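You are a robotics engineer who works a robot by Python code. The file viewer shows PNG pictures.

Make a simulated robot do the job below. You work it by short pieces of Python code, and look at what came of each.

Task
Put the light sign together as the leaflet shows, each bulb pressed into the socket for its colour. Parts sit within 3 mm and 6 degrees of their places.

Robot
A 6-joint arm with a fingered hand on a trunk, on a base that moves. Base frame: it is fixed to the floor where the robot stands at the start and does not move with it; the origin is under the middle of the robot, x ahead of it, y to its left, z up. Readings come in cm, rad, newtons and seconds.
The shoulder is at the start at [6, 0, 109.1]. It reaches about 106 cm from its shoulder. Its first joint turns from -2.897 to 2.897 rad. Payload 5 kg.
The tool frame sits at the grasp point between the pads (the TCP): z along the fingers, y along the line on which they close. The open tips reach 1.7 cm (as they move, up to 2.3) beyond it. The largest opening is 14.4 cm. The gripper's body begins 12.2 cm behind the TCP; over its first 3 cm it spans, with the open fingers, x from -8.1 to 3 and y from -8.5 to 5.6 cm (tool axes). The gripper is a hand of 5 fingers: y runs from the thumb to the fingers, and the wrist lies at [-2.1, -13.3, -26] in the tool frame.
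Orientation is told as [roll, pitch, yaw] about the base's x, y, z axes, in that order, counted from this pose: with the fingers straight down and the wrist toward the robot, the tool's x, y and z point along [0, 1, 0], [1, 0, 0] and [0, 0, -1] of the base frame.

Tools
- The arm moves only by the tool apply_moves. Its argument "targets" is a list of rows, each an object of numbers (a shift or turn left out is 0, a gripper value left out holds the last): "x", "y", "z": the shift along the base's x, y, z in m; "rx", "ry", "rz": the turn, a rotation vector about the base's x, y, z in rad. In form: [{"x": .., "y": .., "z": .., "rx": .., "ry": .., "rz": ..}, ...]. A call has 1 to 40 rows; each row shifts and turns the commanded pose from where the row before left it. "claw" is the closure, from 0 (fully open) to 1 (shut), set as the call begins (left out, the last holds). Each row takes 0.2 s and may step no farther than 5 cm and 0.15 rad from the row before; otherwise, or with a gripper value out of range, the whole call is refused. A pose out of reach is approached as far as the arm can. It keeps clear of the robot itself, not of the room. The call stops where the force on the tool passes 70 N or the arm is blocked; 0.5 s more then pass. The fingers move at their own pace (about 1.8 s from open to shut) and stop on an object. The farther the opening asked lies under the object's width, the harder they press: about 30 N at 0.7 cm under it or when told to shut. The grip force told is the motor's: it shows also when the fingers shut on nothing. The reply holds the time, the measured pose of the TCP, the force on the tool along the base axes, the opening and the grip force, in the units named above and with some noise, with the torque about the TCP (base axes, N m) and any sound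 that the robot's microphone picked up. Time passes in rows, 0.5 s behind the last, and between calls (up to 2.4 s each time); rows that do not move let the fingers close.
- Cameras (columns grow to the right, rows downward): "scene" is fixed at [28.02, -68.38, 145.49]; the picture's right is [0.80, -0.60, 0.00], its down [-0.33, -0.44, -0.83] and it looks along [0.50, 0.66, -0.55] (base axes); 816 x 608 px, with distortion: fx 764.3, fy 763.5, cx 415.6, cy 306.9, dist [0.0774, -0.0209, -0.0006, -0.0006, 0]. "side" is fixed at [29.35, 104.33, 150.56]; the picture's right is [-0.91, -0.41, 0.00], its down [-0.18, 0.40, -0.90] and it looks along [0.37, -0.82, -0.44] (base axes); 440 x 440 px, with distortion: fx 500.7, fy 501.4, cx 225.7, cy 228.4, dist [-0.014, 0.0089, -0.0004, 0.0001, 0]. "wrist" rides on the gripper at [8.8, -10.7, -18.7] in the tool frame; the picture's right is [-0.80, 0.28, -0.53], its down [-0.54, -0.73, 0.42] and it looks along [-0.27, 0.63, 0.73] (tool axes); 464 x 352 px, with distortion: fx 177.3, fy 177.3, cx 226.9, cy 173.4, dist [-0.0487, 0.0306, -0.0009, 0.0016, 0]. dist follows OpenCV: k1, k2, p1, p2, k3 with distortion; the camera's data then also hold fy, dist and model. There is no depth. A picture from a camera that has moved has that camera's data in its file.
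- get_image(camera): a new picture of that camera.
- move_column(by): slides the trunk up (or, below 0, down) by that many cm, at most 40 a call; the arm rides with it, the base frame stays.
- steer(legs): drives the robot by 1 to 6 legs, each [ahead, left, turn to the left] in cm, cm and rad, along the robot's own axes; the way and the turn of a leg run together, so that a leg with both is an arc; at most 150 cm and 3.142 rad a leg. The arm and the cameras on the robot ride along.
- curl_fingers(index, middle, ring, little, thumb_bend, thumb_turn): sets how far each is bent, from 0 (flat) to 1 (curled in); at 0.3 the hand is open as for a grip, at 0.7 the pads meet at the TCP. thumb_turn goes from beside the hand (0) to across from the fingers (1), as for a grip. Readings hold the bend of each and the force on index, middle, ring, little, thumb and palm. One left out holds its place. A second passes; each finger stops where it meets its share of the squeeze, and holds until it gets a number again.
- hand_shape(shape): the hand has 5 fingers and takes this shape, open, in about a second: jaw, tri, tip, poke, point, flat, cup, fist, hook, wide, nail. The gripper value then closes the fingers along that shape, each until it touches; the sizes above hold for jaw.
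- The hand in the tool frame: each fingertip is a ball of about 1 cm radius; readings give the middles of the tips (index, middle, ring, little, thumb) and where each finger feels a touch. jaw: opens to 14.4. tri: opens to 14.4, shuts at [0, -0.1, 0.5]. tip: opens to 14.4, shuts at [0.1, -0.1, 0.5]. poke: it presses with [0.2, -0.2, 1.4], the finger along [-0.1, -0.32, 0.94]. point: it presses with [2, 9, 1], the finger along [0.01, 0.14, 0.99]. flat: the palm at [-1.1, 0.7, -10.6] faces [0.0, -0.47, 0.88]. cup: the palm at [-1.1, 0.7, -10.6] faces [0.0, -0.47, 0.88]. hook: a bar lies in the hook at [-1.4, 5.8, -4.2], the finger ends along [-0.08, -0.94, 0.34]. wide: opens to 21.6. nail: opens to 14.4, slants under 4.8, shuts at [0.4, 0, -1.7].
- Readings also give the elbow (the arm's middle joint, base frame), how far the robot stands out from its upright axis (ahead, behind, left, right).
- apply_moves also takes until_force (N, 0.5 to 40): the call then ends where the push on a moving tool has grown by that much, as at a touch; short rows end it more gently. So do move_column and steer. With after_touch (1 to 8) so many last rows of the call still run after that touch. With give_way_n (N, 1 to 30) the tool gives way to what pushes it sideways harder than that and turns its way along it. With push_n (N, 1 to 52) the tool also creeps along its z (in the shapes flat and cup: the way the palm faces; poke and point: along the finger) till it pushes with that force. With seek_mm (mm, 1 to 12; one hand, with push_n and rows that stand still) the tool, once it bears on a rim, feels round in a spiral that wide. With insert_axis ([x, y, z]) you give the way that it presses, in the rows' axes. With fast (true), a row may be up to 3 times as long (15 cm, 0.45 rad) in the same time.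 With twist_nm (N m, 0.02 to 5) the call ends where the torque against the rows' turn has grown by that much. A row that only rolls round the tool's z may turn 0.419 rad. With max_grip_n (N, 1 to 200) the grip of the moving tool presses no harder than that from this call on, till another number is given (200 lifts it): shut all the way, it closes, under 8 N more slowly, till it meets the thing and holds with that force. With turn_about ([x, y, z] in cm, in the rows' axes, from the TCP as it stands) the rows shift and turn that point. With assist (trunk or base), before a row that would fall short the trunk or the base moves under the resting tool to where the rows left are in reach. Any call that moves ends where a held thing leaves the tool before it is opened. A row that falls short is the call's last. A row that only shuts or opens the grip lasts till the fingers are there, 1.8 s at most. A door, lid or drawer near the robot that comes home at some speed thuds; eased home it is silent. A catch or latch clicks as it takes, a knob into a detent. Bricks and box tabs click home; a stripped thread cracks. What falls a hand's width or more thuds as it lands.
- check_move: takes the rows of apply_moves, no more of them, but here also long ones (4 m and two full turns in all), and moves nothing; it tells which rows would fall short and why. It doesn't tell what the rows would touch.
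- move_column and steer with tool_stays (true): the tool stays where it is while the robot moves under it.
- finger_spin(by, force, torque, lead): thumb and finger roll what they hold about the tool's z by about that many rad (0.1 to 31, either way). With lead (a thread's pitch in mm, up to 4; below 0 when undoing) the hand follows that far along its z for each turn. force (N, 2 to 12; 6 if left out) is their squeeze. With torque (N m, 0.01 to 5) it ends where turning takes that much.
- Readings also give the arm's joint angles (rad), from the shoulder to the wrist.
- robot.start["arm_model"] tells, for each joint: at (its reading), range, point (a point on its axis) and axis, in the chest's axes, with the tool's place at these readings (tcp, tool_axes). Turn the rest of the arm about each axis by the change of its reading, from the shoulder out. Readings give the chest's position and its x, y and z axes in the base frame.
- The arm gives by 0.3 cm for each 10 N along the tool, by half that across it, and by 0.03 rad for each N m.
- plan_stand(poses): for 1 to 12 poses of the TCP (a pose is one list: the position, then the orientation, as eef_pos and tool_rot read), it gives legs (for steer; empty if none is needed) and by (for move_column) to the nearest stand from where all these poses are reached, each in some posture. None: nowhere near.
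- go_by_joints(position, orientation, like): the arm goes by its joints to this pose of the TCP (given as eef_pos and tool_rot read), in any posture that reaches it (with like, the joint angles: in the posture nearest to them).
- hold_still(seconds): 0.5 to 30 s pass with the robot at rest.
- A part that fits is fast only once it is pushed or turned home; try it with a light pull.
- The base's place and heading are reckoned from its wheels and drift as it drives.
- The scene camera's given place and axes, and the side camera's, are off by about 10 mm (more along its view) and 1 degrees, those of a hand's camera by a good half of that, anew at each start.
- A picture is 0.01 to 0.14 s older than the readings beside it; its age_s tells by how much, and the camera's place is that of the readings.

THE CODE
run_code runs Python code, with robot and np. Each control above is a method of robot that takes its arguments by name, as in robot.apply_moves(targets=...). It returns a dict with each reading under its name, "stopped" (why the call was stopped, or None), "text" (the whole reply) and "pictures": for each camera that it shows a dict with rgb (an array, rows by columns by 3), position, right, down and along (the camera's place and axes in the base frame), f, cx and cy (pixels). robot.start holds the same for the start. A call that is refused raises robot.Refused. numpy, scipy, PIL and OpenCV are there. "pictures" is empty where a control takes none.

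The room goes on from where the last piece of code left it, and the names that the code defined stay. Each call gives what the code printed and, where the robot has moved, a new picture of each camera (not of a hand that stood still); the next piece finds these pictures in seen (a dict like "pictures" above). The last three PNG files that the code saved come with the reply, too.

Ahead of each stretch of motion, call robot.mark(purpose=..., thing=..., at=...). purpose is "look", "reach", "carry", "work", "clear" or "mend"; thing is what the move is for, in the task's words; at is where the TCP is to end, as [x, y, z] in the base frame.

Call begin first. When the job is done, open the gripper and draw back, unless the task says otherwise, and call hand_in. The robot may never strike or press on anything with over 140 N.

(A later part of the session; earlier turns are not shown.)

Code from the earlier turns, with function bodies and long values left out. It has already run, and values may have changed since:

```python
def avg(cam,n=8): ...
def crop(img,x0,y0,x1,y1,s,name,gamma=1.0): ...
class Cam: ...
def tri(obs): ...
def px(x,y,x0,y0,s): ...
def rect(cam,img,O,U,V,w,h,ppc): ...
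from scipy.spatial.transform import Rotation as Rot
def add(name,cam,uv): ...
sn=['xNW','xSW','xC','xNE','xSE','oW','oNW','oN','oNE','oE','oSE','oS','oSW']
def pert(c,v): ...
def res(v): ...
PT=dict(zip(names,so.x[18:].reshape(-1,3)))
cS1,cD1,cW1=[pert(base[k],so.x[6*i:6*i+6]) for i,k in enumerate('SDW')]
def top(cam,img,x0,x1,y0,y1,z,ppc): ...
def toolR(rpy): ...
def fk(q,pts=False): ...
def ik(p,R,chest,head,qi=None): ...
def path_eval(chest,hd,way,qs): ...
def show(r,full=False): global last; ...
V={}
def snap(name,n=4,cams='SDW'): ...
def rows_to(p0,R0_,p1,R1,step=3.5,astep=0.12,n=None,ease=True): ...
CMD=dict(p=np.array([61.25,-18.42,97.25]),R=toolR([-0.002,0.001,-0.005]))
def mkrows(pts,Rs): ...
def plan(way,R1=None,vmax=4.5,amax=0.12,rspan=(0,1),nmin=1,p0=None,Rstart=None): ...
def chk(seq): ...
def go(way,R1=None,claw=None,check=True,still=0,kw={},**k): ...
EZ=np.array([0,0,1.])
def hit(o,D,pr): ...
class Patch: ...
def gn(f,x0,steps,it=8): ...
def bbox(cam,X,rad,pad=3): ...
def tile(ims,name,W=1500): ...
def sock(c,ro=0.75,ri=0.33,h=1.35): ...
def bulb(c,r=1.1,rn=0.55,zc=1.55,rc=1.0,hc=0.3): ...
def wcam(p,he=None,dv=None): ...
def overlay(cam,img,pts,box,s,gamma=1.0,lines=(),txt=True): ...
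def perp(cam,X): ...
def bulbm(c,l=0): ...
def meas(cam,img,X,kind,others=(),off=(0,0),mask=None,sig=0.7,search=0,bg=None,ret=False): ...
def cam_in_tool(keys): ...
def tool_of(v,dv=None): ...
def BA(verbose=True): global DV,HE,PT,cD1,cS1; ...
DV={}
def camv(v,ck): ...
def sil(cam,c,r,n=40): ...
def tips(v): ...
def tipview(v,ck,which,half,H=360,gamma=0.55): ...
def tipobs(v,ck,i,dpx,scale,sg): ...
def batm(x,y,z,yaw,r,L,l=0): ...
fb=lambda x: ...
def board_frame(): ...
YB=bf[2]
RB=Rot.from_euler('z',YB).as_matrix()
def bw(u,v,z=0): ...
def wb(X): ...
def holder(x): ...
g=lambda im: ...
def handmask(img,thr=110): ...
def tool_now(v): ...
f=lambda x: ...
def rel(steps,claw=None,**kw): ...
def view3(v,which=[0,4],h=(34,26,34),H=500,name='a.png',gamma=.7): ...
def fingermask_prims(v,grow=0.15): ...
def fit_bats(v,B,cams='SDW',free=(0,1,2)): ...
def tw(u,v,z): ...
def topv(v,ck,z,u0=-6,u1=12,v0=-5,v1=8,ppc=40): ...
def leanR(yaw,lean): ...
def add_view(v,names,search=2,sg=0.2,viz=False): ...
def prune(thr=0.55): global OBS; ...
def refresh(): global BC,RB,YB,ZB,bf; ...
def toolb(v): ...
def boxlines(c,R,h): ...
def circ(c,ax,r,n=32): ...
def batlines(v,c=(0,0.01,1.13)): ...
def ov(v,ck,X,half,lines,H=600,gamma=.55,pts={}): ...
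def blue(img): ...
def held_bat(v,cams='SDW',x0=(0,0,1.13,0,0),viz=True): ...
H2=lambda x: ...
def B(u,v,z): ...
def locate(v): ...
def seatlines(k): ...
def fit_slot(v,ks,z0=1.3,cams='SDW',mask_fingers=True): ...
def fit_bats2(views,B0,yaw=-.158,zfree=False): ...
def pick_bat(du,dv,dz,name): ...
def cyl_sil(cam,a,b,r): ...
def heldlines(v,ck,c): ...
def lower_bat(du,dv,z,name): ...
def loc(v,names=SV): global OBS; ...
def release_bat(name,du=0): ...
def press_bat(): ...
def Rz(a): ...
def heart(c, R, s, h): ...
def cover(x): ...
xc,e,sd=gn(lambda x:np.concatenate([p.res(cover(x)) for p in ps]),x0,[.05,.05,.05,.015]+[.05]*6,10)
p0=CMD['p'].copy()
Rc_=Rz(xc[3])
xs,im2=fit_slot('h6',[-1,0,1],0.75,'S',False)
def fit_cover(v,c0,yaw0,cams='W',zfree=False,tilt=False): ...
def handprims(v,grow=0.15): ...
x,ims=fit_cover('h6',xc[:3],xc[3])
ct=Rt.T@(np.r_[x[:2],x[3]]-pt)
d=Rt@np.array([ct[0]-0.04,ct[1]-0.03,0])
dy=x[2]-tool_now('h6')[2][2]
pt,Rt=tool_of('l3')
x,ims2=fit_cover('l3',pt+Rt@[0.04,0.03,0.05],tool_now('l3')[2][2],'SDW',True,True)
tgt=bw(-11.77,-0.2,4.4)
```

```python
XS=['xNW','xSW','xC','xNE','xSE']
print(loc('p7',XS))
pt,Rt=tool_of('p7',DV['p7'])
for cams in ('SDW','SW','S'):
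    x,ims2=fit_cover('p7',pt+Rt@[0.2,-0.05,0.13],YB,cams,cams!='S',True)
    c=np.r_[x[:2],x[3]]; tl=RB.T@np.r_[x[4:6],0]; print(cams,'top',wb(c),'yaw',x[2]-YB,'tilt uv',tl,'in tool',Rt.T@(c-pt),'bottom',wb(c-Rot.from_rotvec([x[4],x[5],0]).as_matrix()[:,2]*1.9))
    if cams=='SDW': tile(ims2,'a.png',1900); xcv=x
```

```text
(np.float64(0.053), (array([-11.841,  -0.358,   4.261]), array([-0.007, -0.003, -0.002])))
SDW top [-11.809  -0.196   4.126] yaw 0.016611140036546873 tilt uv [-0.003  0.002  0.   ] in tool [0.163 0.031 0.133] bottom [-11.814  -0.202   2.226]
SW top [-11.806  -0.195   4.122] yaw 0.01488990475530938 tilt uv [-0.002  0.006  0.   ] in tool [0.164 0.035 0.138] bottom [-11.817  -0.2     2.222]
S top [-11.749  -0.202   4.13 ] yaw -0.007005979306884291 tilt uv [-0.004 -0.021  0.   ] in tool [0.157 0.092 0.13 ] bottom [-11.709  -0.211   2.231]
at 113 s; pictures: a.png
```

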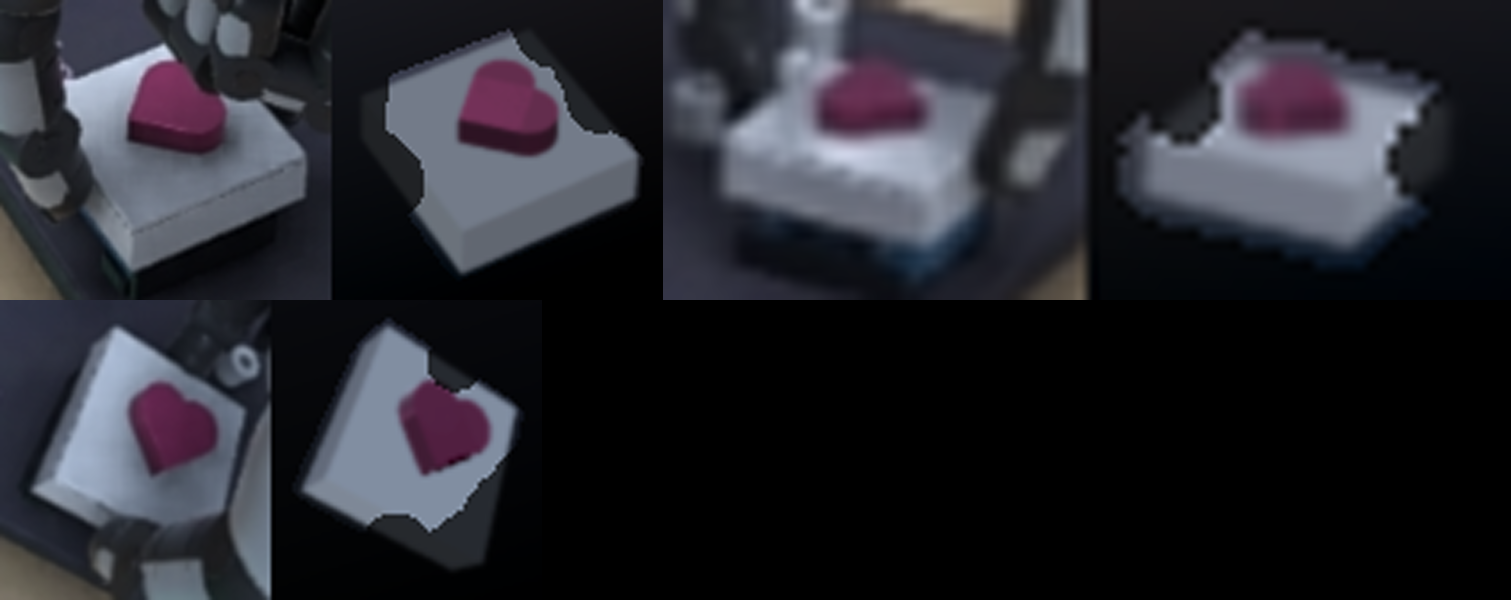

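```python
robot.mark(purpose='carry',thing='battery cover with the heart',at=list(bw(-11.8,-0.18,2.05)))
rel([list(B(0.03,0.12,-0.25))+[0,0,-0.004],list(B(0.02,0.06,-0.25))+[0,0,-0.004]]+[[0,0,-0.2]]*10,until_force=4)
snap('p8',6); print(loc('p8',XS))
pt,Rt=tool_of('p8',DV['p8'])
x,ims2=fit_cover('p8',pt+Rt@[0.16,0.03,0.13],YB,'SDW',True,True)
c=np.r_[x[:2],x[3]]; print('top',wb(c),'yaw',x[2]-YB,'tilt uv',RB.T@np.r_[x[4:6],0],'in tool',Rt.T@(c-pt)); tile(ims2,'a.png',1900)
```

```text
t:115.8 | eef_pos:[64.96, -27.65, 86.55] | tool_rot:[-0.007, -0.002, -0.172] | wrist_force:[0.6, -0.2, 0.7] | wrist_torque:[-0.01, 0.0, 0.0] | grip_width:5.72 | finger_force:7.6 | stop: stopped in row 10: the force on the tool changed by as much as was asked; the commanded pose now lies on the row's line, as far along as the tool got
   idx [0.05, 3.87, 0.62] th [0.0, -4.15, 0.43] ff [7.9, 0.0, 0.1, 0.0, 7.2, 0.0] touch: [[-0.02, 3.21, 0.64], -, -, -, [0.02, -3.22, 0.48]] joints allow a turn about the tool's z of: [0.349, -1.571] stopped in row 10: the force on the tool changed by as much as was asked; the commanded pose now lies on the row's line, as far along as the tool got
(np.float64(0.03), (array([-11.759,  -0.122,   2.632]), array([-0.007, -0.002, -0.004])))
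top [-11.7     0.046   2.553] yaw 0.008913441695317326 tilt uv [0.01  0.007 0.   ] in tool [0.168 0.057 0.078]
at 116 s; pictures: scene, wrist, side, a.png
```

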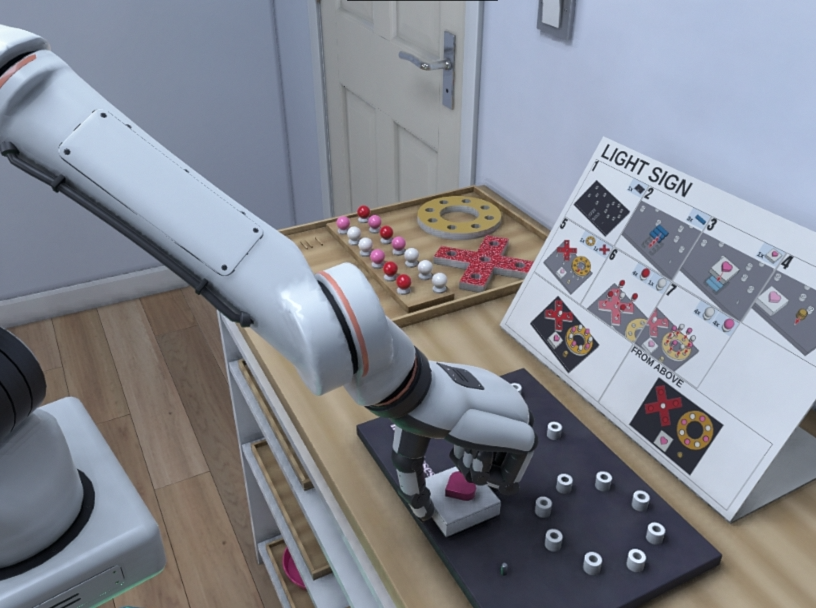

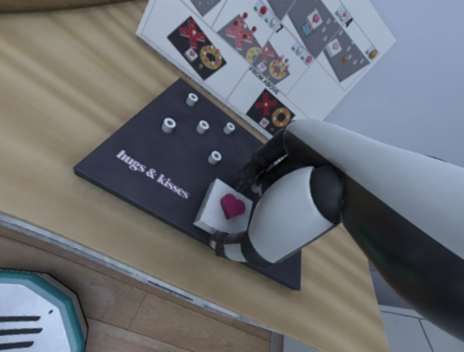

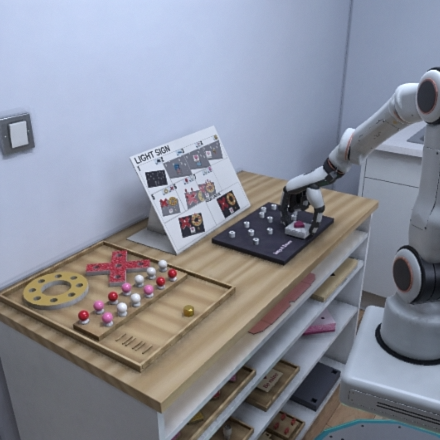

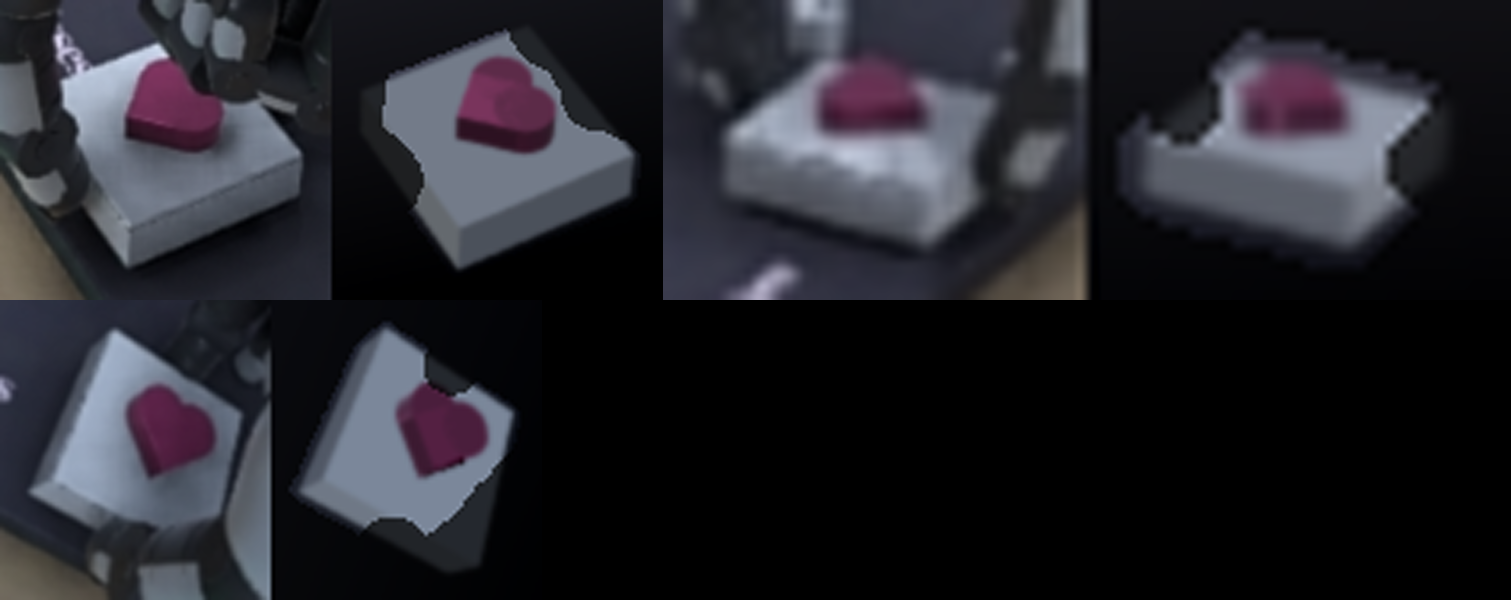

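```python
robot.mark(purpose='work',thing='battery cover with the heart (press home)',at=list(bw(-11.8,-0.15,2.0)))
rel([B(-0.03,-0.03,0)]+[[0,0,-0.15]]*7+[[0,0,0]]*2,claw=1.0,max_grip_n=16,until_force=14)
snap('p9',6); print(loc('p9',XS))
pt,Rt=tool_of('p9',DV['p9'])
x,ims2=fit_cover('p9',pt+Rt@[0.16,0.03,0.05],YB,'SDW',True,True)
c=np.r_[x[:2],x[3]]; print('top',wb(c),'yaw',x[2]-YB,'tilt uv',RB.T@np.r_[x[4:6],0],'in tool',Rt.T@(c-pt)); tile(ims2,'a.png',1900)
```

```text
t:118.0 | eef_pos:[64.84, -27.67, 85.81] | tool_rot:[-0.007, -0.007, -0.173] | wrist_force:[-3.6, -0.8, 5.7] | wrist_torque:[-0.04, -0.06, -0.02] | grip_width:5.67 | finger_force:16.0 | stop: None
   idx [-0.06, 3.79, 0.5] th [0.0, -4.15, 0.43] ff [14.6, 0.0, 0.0, 0.1, 18.1, 0.0] mean force: [-3.67, -0.85, 5.04] touch: [[-0.08, 3.13, 0.48], -, -, -, [0.02, -3.28, 0.4]] joints allow a turn about the tool's z of: [0.349, -1.571] heard: snap
(np.float64(0.041), (array([-11.841,  -0.119,   1.946]), array([-0.008, -0.005, -0.003])))
top [-11.802   0.018   1.878] yaw -0.004267803084590793 tilt uv [ 0.009 -0.004  0.   ] in tool [0.138 0.038 0.068]
at 118 s; pictures: scene, wrist, side, a.png
```

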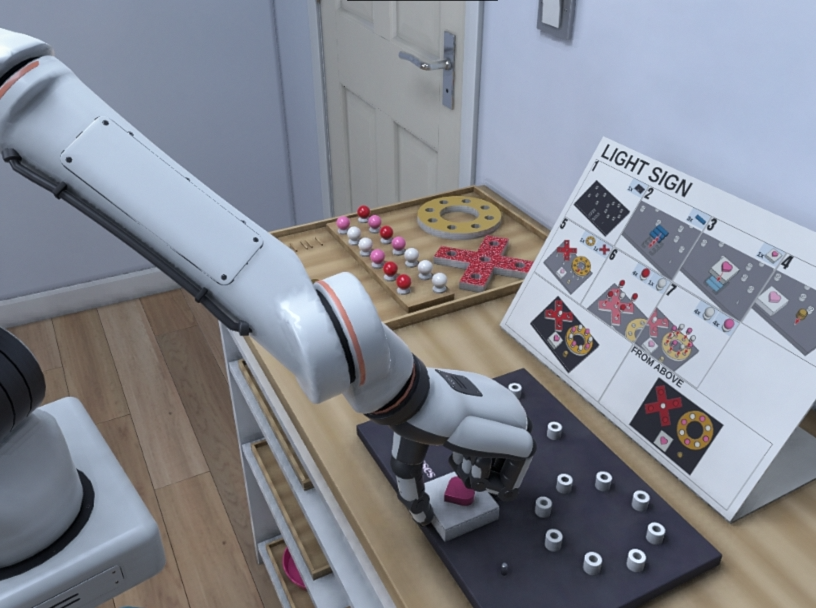

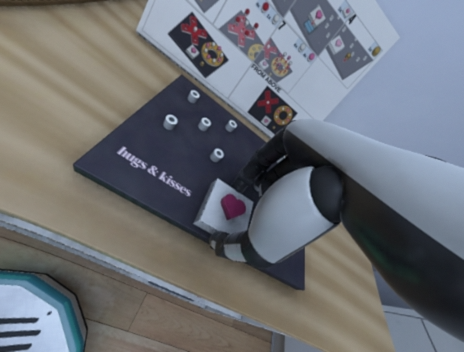

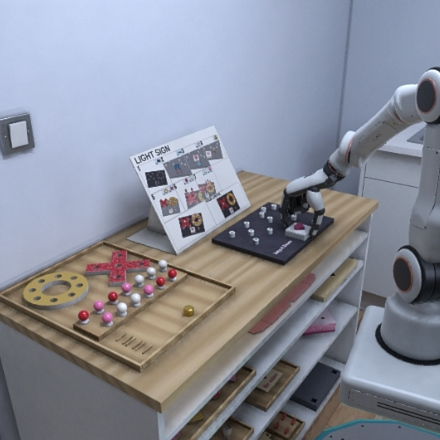

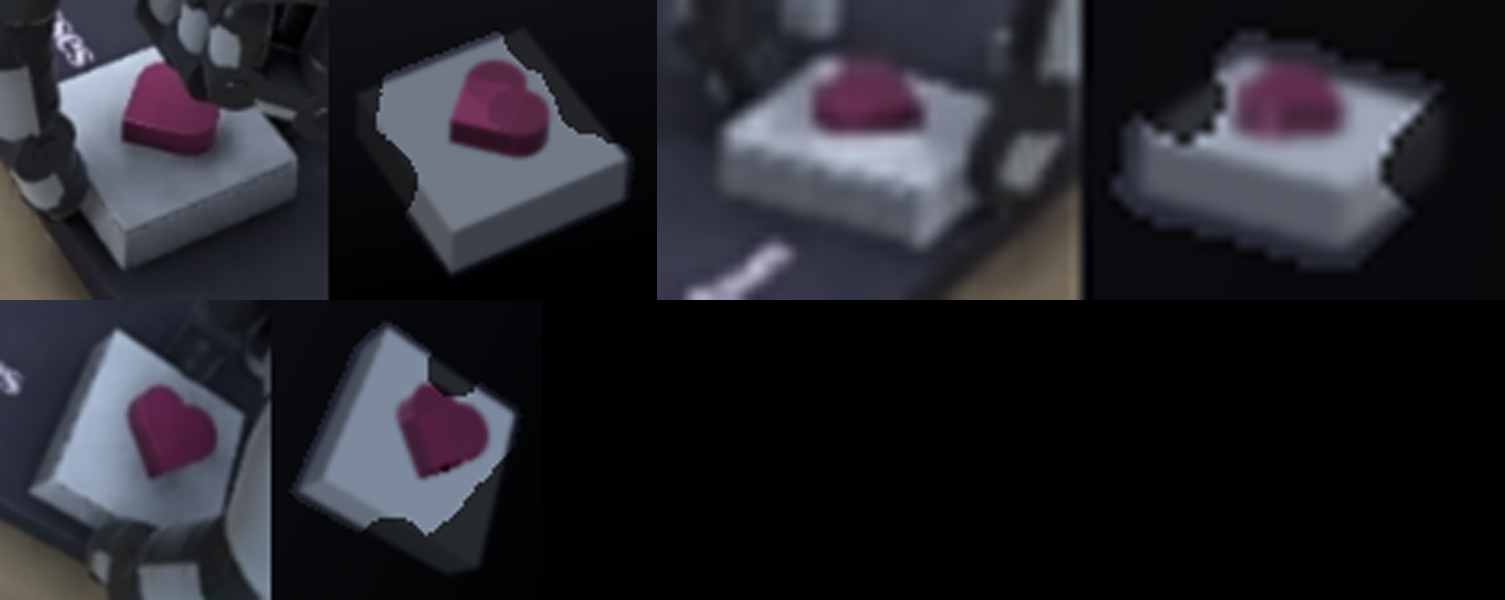

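```python
knobm=lambda x:[(0,('cyl',np.array([x[0],x[1],x[2]-x[4]]),np.array(x[:3]),x[3]))]
x0=[76.8,20.4,84.2,1.1,1.6]; ps=[]
for v,ck in (('start','S'),('start','D'),('mid1','W'),('h6','W'),('h4','W'),('hov2','W')):
    cam=camv(v,ck); p=Patch(cam,V[v][ck]['rgb'],bbox(cam,[x0[:3],np.array(x0[:3])-EZ*1.6],1.4),ss=4); p.m&=p.near(knobm(x0),3)
    a=p.I; p.bl=np.clip(((a[...,0]+a[...,1])/2-a[...,2])/(a.sum(2)/3+8),0,2)*100; ps.append(p)
xk,e,sd=gn(lambda x:np.concatenate([p.res(knobm(x)) for p in ps]),x0,[.04]*5,10); print(xk,e,sd)
ims=[p.viz(knobm(xk),200) for p in ps]
shm=lambda x:[(0,('cyl',bw(x[0],x[1],0),bw(x[0],x[1],x[2]),x[3]))]
x0=[-11.77,-8.9,1.2,0.25]; ps=[]
for v,ck in (('start','S'),('p3','W'),('p1','W'),('r1','W'),('pr5','W'),('h5','S')):
    cam=camv(v,ck); p=Patch(cam,V[v][ck]['rgb'],bbox(cam,[bw(-11.77,-8.9,0),bw(-11.77,-8.9,1.2)],.6),ss=5); p.m&=p.near(shm(x0),2); ps.append(p)
ps=[p for i,p in enumerate(ps) if i!=4]
xsf,e,sd=gn(lambda x:np.concatenate([p.res(shm(x)) for p in ps]),x0,[.03]*4,10); print(xsf,e,sd)
tile(ims+[p.viz(shm(xsf),200) for p in ps]+[crop(V['h6']['W']['rgb'],135,252,171,288,8,None,.6),crop(V['h5']['S']['rgb'],492,555,516,581,11,None,.6)],'a.png',1900)
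```

```text
[76.764 20.594 84.237  1.184  1.635] 9.032013163525193 [0.012 0.013 0.022 0.01  0.034]
[-11.773  -8.989   1.099   0.234] 5.527445825396937 [0.007 0.008 0.012 0.005]
at 118 s; pictures: a.png
```

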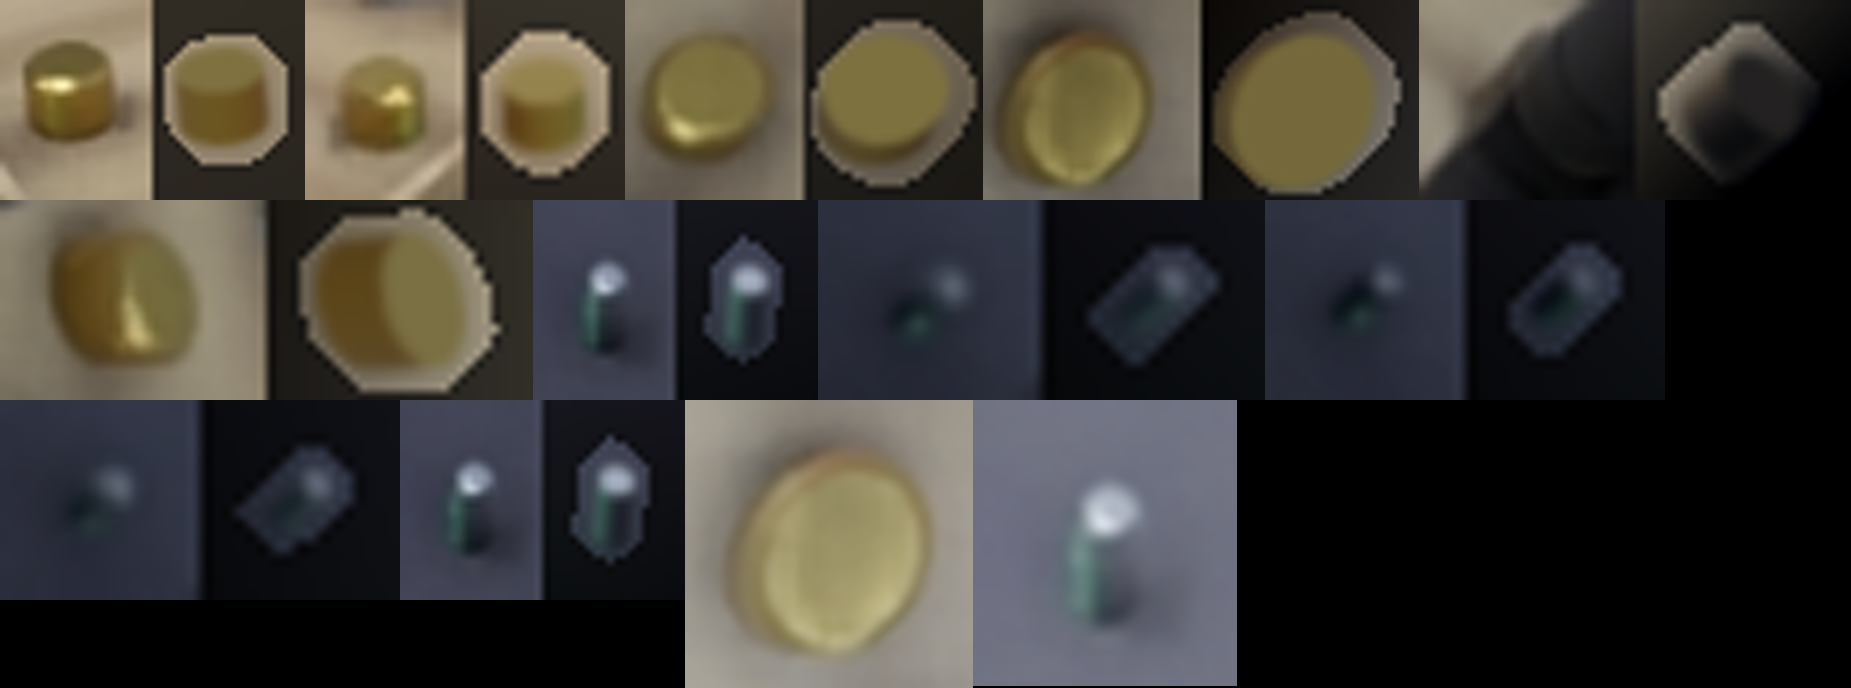

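```python
robot.mark(purpose='clear',thing='battery cover with the heart',at=list(bw(-11.3,0.5,5.3)))
rel([[0,0,0],[0,0,0.3],[0,0,0.9],B(0.1,0.1,1.3),B(0.4,0.6,1.3)],claw=1-7.0/14.4)
robot.mark(purpose='reach',thing='knob',at=[76.76,20.59,84.45])
YK=-1.4
p0=CMD['p'].copy()
go([p0+[2.5,6,1.2],[74,-1,90.5],[76.4,16.5,89],[76.72,20.5,86.9]],toolR([0,0,YK]),claw=1-2.8/14.4,vmax=4.3,rspan=(0.05,0.9))
snap('h7',6); print(last['fingertips'])
def fit_obj(v,fn,x0,steps,cams,rad,pts,prior=None,extra=(),k=2,grow=.1,ss=4):
    ps=[]
    for ck in cams:
        cam=camv(v,ck); p=Patch(cam,V[v][ck]['rgb'],bbox(cam,pts,rad),ss=ss); p.m&=p.near(fn(x0),k)&~p.near(handprims(v,grow)+list(extra),0)
        if p.m.sum()>25: ps.append(p)
    x0=np.array(x0,float); prior=np.full(len(x0),9.) if prior is None else np.array(prior)
    x,e,sd=gn(lambda x:np.concatenate([p.res(fn(x)) for p in ps]+[(x-x0)/prior*20]),x0,steps)
    return x,sd,[p.viz(fn(x),220) for p in ps]
kf=lambda x:knobm([x[0],x[1],84.24,1.16,1.64])
x,sd,ims=fit_obj('h7',kf,xk[:2],[.04,.04],'W',1.4,[xk[:3],xk[:3]-EZ*1.6]); pt,Rt=tool_of('h7'); ck_=Rt.T@(np.r_[x,84.24]-pt); print(x,ck_,tool_now('h7')[::2])
xx,im3=fit_cover('h7',bw(-11.8,0,1.9),YB,'S',False,False); print('cover',wb(np.r_[xx[:2],xx[3]]),xx[2]-YB)
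u=camv('h7','W').proj(xk[:3])[0].round()
tile(ims+[crop(V['h7']['W']['rgb'],u[0]-30,u[1]-30,u[0]+30,u[1]+30,7,None,.6)]+im3,'a.png',1900)
```

```text
t:121.2 | eef_pos:[65.68, -26.96, 89.37] | tool_rot:[-0.005, 0.004, -0.174] | wrist_force:[0.1, 0.3, -0.2] | wrist_torque:[0.02, 0.0, 0.04] | grip_width:6.96 | finger_force:0.2 | stop: None
   idx [-0.12, 4.45, 0.64] th [-0.03, -4.71, 0.43] ff [0.1, 0.1, 0.0, 0.1, 0.1, 0.0] joints allow a turn about the tool's z of: [0.349, -1.571]
t:124.7 | eef_pos:[76.75, 20.67, 86.95] | tool_rot:[0.006, -0.008, -1.402] | wrist_force:[0.3, 1.0, -0.6] | wrist_torque:[0.02, -0.01, 0.04] | grip_width:2.6 | finger_force:0.2 | stop: None
   idx [0.12, 2.35, 0.66] th [0.03, -2.55, 0.36] ff [0.0, 0.0, 0.0, 0.0, 0.1, 0.0] joints allow a turn about the tool's z of: [2.094, -1.396]
[[0.12, 2.35, 0.66], [-1.21, -0.54, -6.69], [-3.57, -1.02, -7.88], [-5.22, -1.23, -8.79], [0.03, -2.55, 0.36]]
[77.21 21.21] [ 0.419 -0.415  2.812] (array([76.854, 20.748, 87.053]), array([ 0.004, -0.007, -1.402]))
cover [-11.811  -0.008   1.899] -0.002259496352655266
at 125 s; pictures: scene, wrist, side, a.png
```

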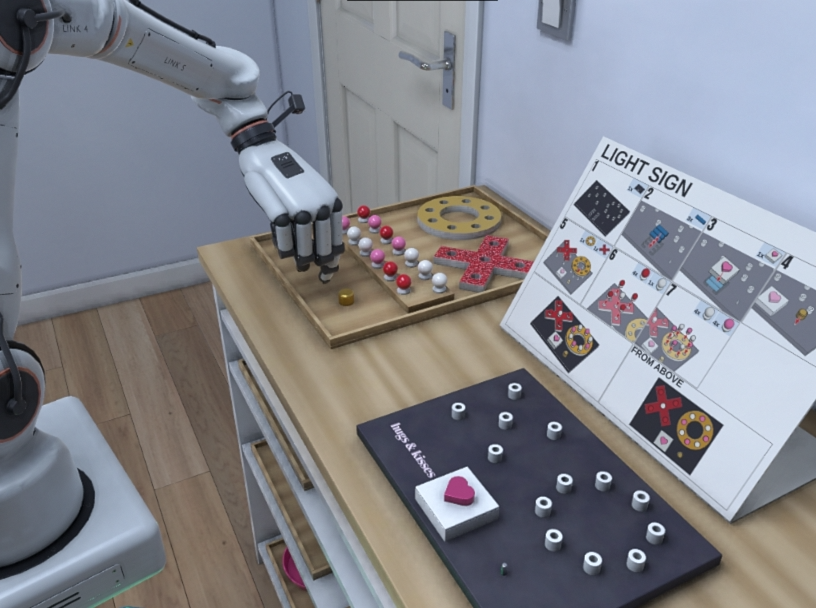

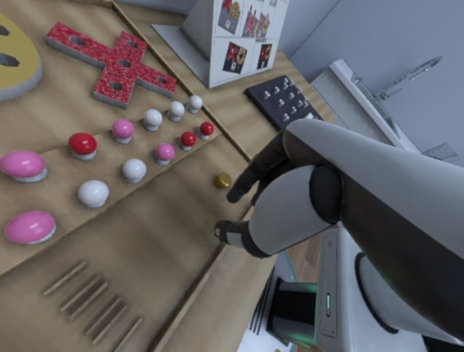

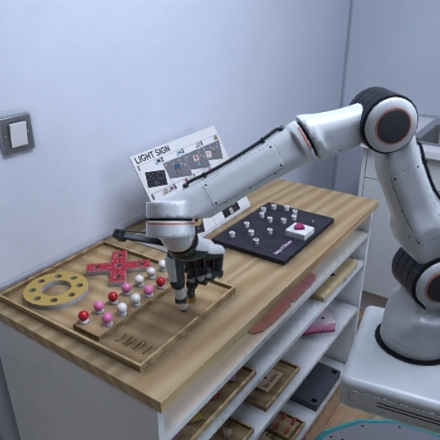

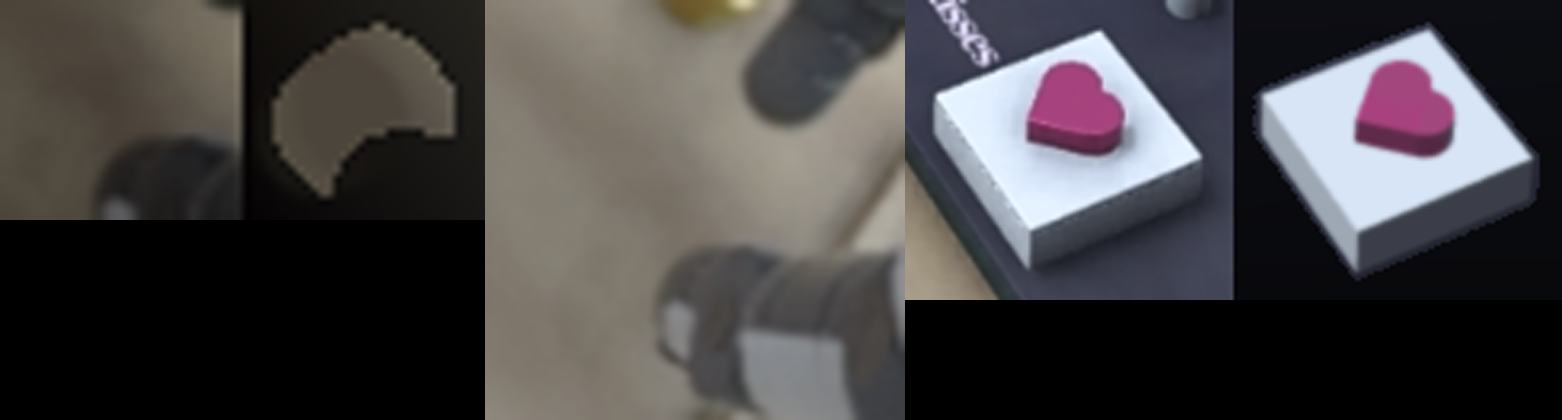

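```python
k2,e=tri([(cS1,(346,294)),(camv('h7','W'),(224,180))]); print(k2,e)
kf=lambda x:knobm([x[0],x[1],x[2],1.16,1.64])
x,sd,ims=fit_obj('h7',kf,[k2[0],k2[1],84.24],[.04,.04,.04],'SW',1.5,[k2,k2-EZ*1.6],k=3); print(x,sd)
xk2=x.copy()
tile(ims+[crop(V['p9']['D']['rgb'],0,230,250,390,3,None),crop(V['h7']['D']['rgb'],0,230,250,390,3,None),crop(V['l3']['S']['rgb'],240,180,560,355,2.6,None),crop(V['h7']['S']['rgb'],240,180,560,355,2.6,None)],'a.png',1700)
```

```text
[79.093 15.146 84.103] [array([-0.1,  0. ]), array([-0. , -0.1])]
[79.084 15.103 84.313] [0.019 0.019 0.018]
at 125 s; pictures: a.png
```

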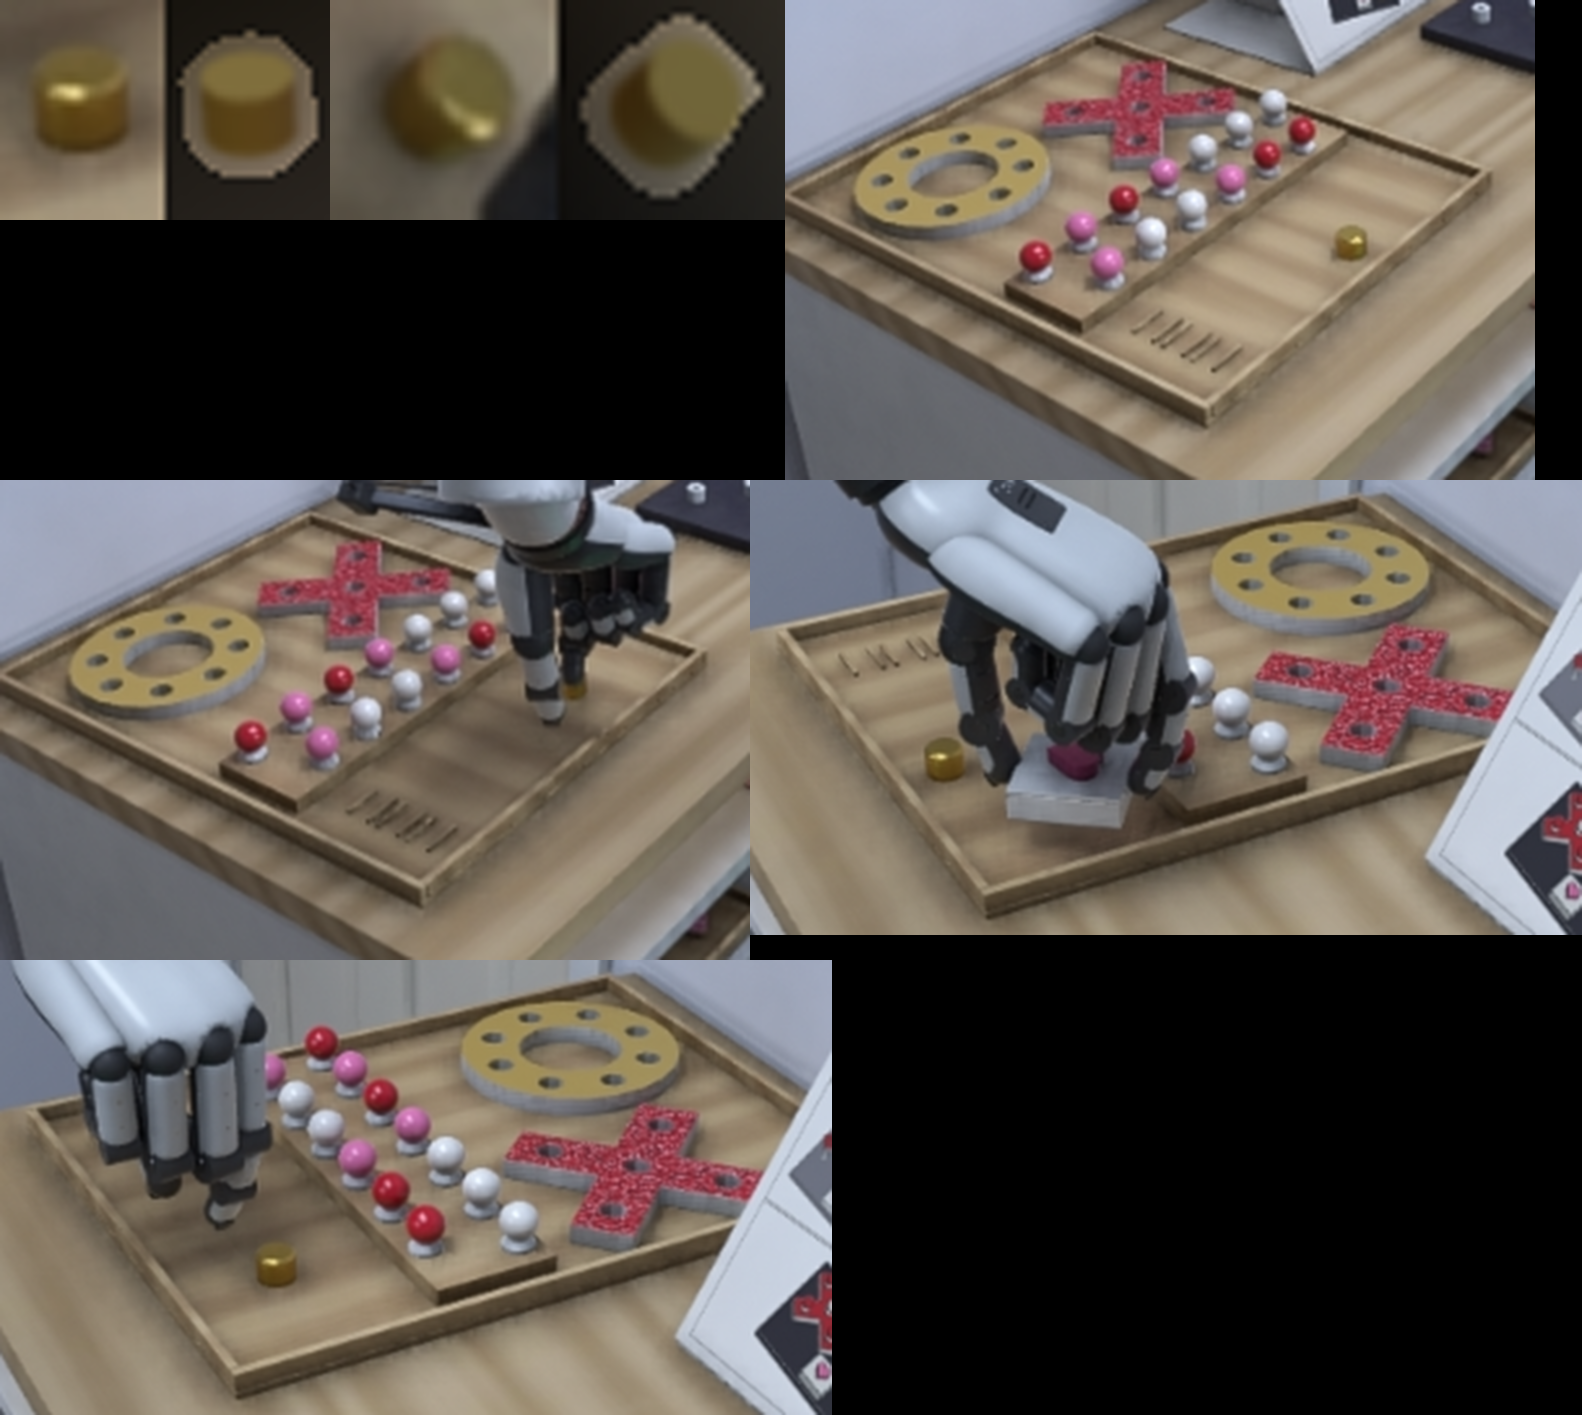

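```python
robot.mark(purpose='reach',thing='knob',at=[79.08,15.1,84.45])
go([[78.2,17,86.9],[79.0,15.02,86.4]],vmax=2.5)
snap('h8',6)
kf=lambda x:knobm([x[0],x[1],84.26,1.16,1.64])
x,sd,ims=fit_obj('h8',kf,xk2[:2],[.04,.04],'W',1.5,[xk2,xk2-EZ*1.6],k=3); pt,Rt=tool_of('h8'); ck_=Rt.T@(np.r_[x,84.26]-pt); print(x,ck_,tool_now('h8')[::2],last['fingertips'][0],last['fingertips'][4])
tile(ims+[tipview('h8','W',[0,4],36,440),tipview('h8','S',[0,4],30,440)],'a.png',1900)
```

```text
t:126.8 | eef_pos:[78.97, 15.02, 86.4] | tool_rot:[0.002, -0.004, -1.402] | wrist_force:[-1.0, 0.2, 1.0] | wrist_torque:[-0.01, -0.01, 0.01] | grip_width:2.6 | finger_force:0.0 | stop: None
   idx [0.12, 2.35, 0.66] th [0.03, -2.55, 0.36] ff [0.0, 0.0, 0.0, 0.0, 0.0, 0.0] joints allow a turn about the tool's z of: [2.269, -1.396]
[79.476 14.98 ] [0.418 0.333 2.131] (array([79.003, 15.243, 86.389]), array([ 0.002, -0.002, -1.402])) [0.12, 2.35, 0.66] [0.03, -2.55, 0.36]
at 127 s; pictures: scene, wrist, side, a.png
```

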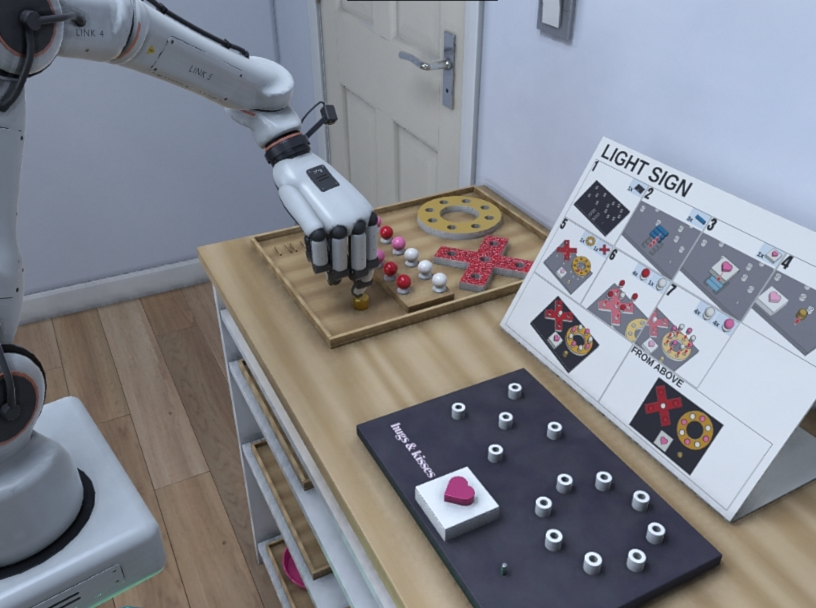

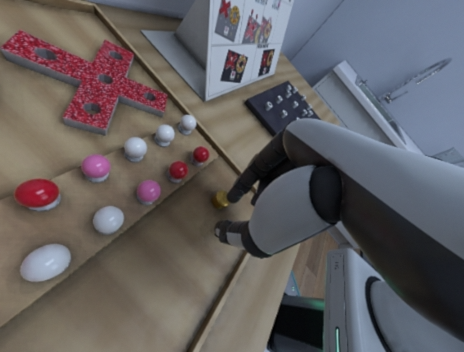

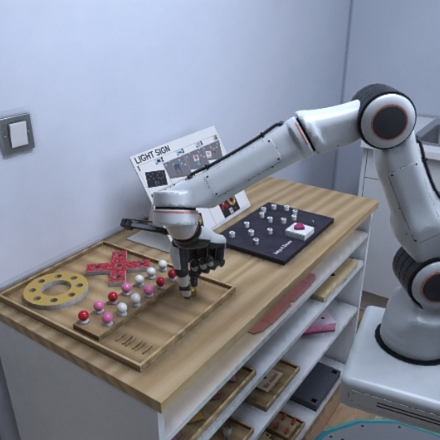

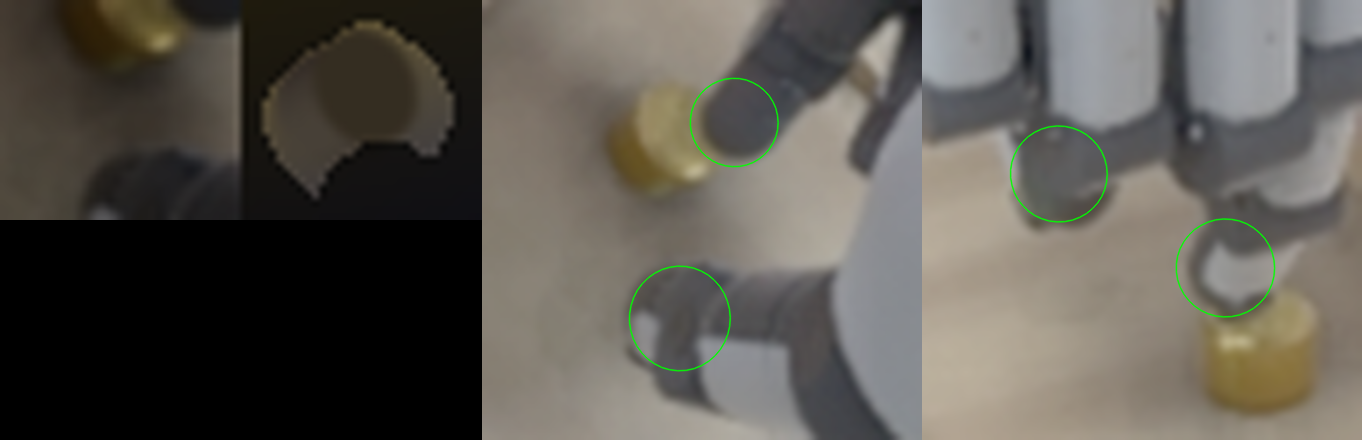

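```python
k3,e=tri([(cS1,(361,299)),(camv('h8','W'),(222,197))]); print(k3,e)
kf=lambda x:knobm([x[0],x[1],84.26,1.16,1.64])
x,sd,ims=fit_obj('h8',kf,k3[:2],[.04,.04],'SW',1.5,[k3,k3-EZ*1.6],k=3,grow=0); print(x)
show(robot.hold_still(seconds=2.0))
snap('h9',6)
x2,sd,ims2=fit_obj('h9',kf,x,[.04,.04],'SW',1.5,[k3,k3-EZ*1.6],k=3,grow=0); print(x2,tool_now('h9')[0])
tile(ims+ims2,'a.png',1900)
```

```text
[80.217 12.793 83.945] [array([-0.2,  0. ]), array([-0.1, -0.2])]
[80.196 12.933]
t:128.8 | eef_pos:[78.97, 15.02, 86.39] | tool_rot:[0.002, -0.004, -1.402] | wrist_force:[-0.5, 0.0, -0.6] | wrist_torque:[-0.01, 0.0, 0.0] | grip_width:2.6 | finger_force:0.0 | stop: None
   idx [0.12, 2.35, 0.66] th [0.03, -2.55, 0.36] ff [0.0, 0.0, 0.0, 0.1, 0.0, 0.1] mean force: [-0.09, -0.14, -0.07]
[80.189 12.939] [78.998 15.24  86.383]
at 129 s; pictures: scene, wrist, side, a.png
```

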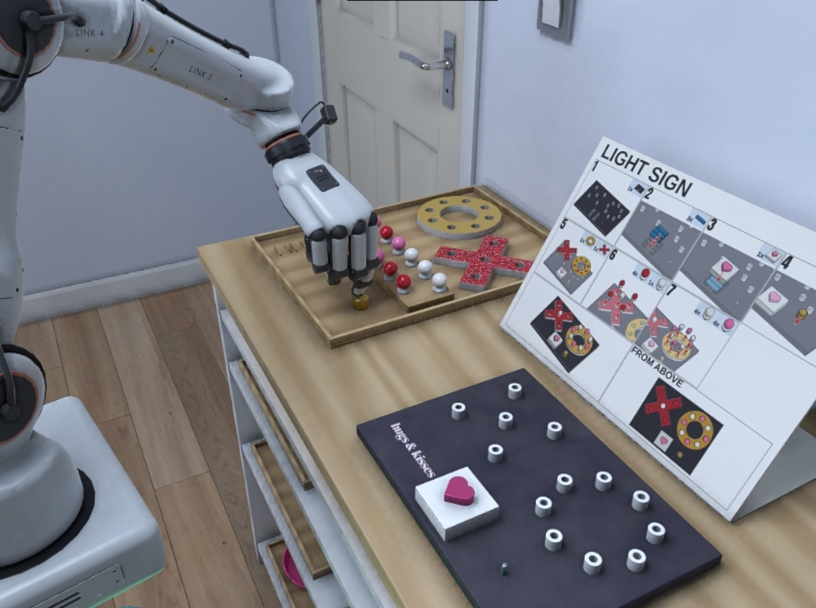

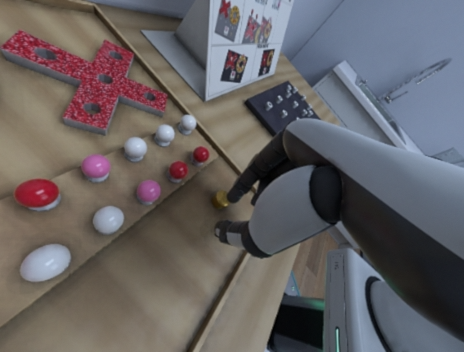

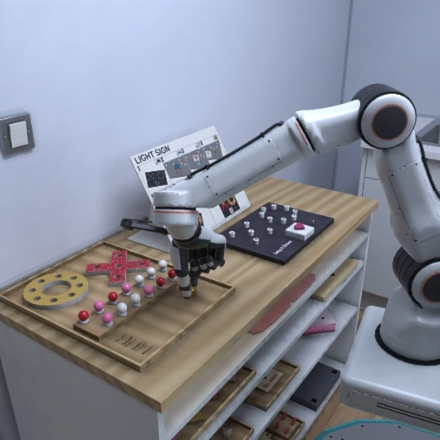

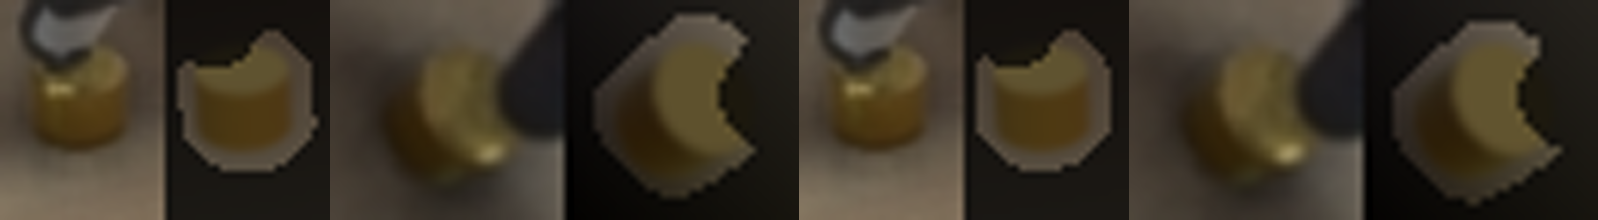

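```python
def bm(c,x,l=0): return [(3*l,('sph',c,x[0])),(3*l+1,('cyl',c-EZ*x[2],c,x[1])),(3*l+2,('cyl',c-EZ*(x[2]+x[4]),c-EZ*x[2],x[3]))]
sel=[('h9','b2'),('h9','b3'),('h9','f2'),('h7','b1'),('h6','f2'),('h6','b2'),('h5','b0'),('h7','f3')]
ps=[];ab=[]
xs0=[1.15,.6,1.45,1.0,.27]
for v,n in sel:
    cam=camv(v,'W'); p=Patch(cam,V[v]['W']['rgb'],bbox(cam,[PT[n],PT[n]-EZ*1.2],1.3),ss=2,sig=.8); p.m&=p.near(bm(PT[n],xs0),3); ps.append(p); ab.append(perp(cam,PT[n]))
def allp(x): return [bm(PT[n]+ab[i][0]*x[5+2*i]+ab[i][1]*x[6+2*i],x[:5]) for i,(v,n) in enumerate(sel)]
x=np.r_[xs0,np.zeros(2*len(sel))]
for it in range(2):
    for i in range(len(sel)):
        def f(y):
            z=x.copy(); z[5+2*i:7+2*i]=y; return ps[i].res(allp(z)[i])
        x[5+2*i:7+2*i]=gn(f,x[5+2*i:7+2*i],[.25,.25])[0]
    x[:5]=gn(lambda y:np.concatenate([p.res(pr) for p,pr in zip(ps,allp(np.r_[y,x[5:]]))]),x[:5],[.03]*5)[0]
print(x[:5],x[5:].reshape(-1,2))
tile([p.viz(pr,230) for p,pr in zip(ps,allp(x))],'a.png',1900)
```

```text
[1.151 0.623 1.448 0.99  0.267] [[-0.396  1.392]
 [-0.552 -0.001]
 [-0.351  0.977]
 [ 0.512 -0.316]
 [-0.65  -0.543]
 [-0.608  0.461]
 [ 0.068  0.067]
 [-0.241 -0.257]]
at 129 s; pictures: a.png
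```

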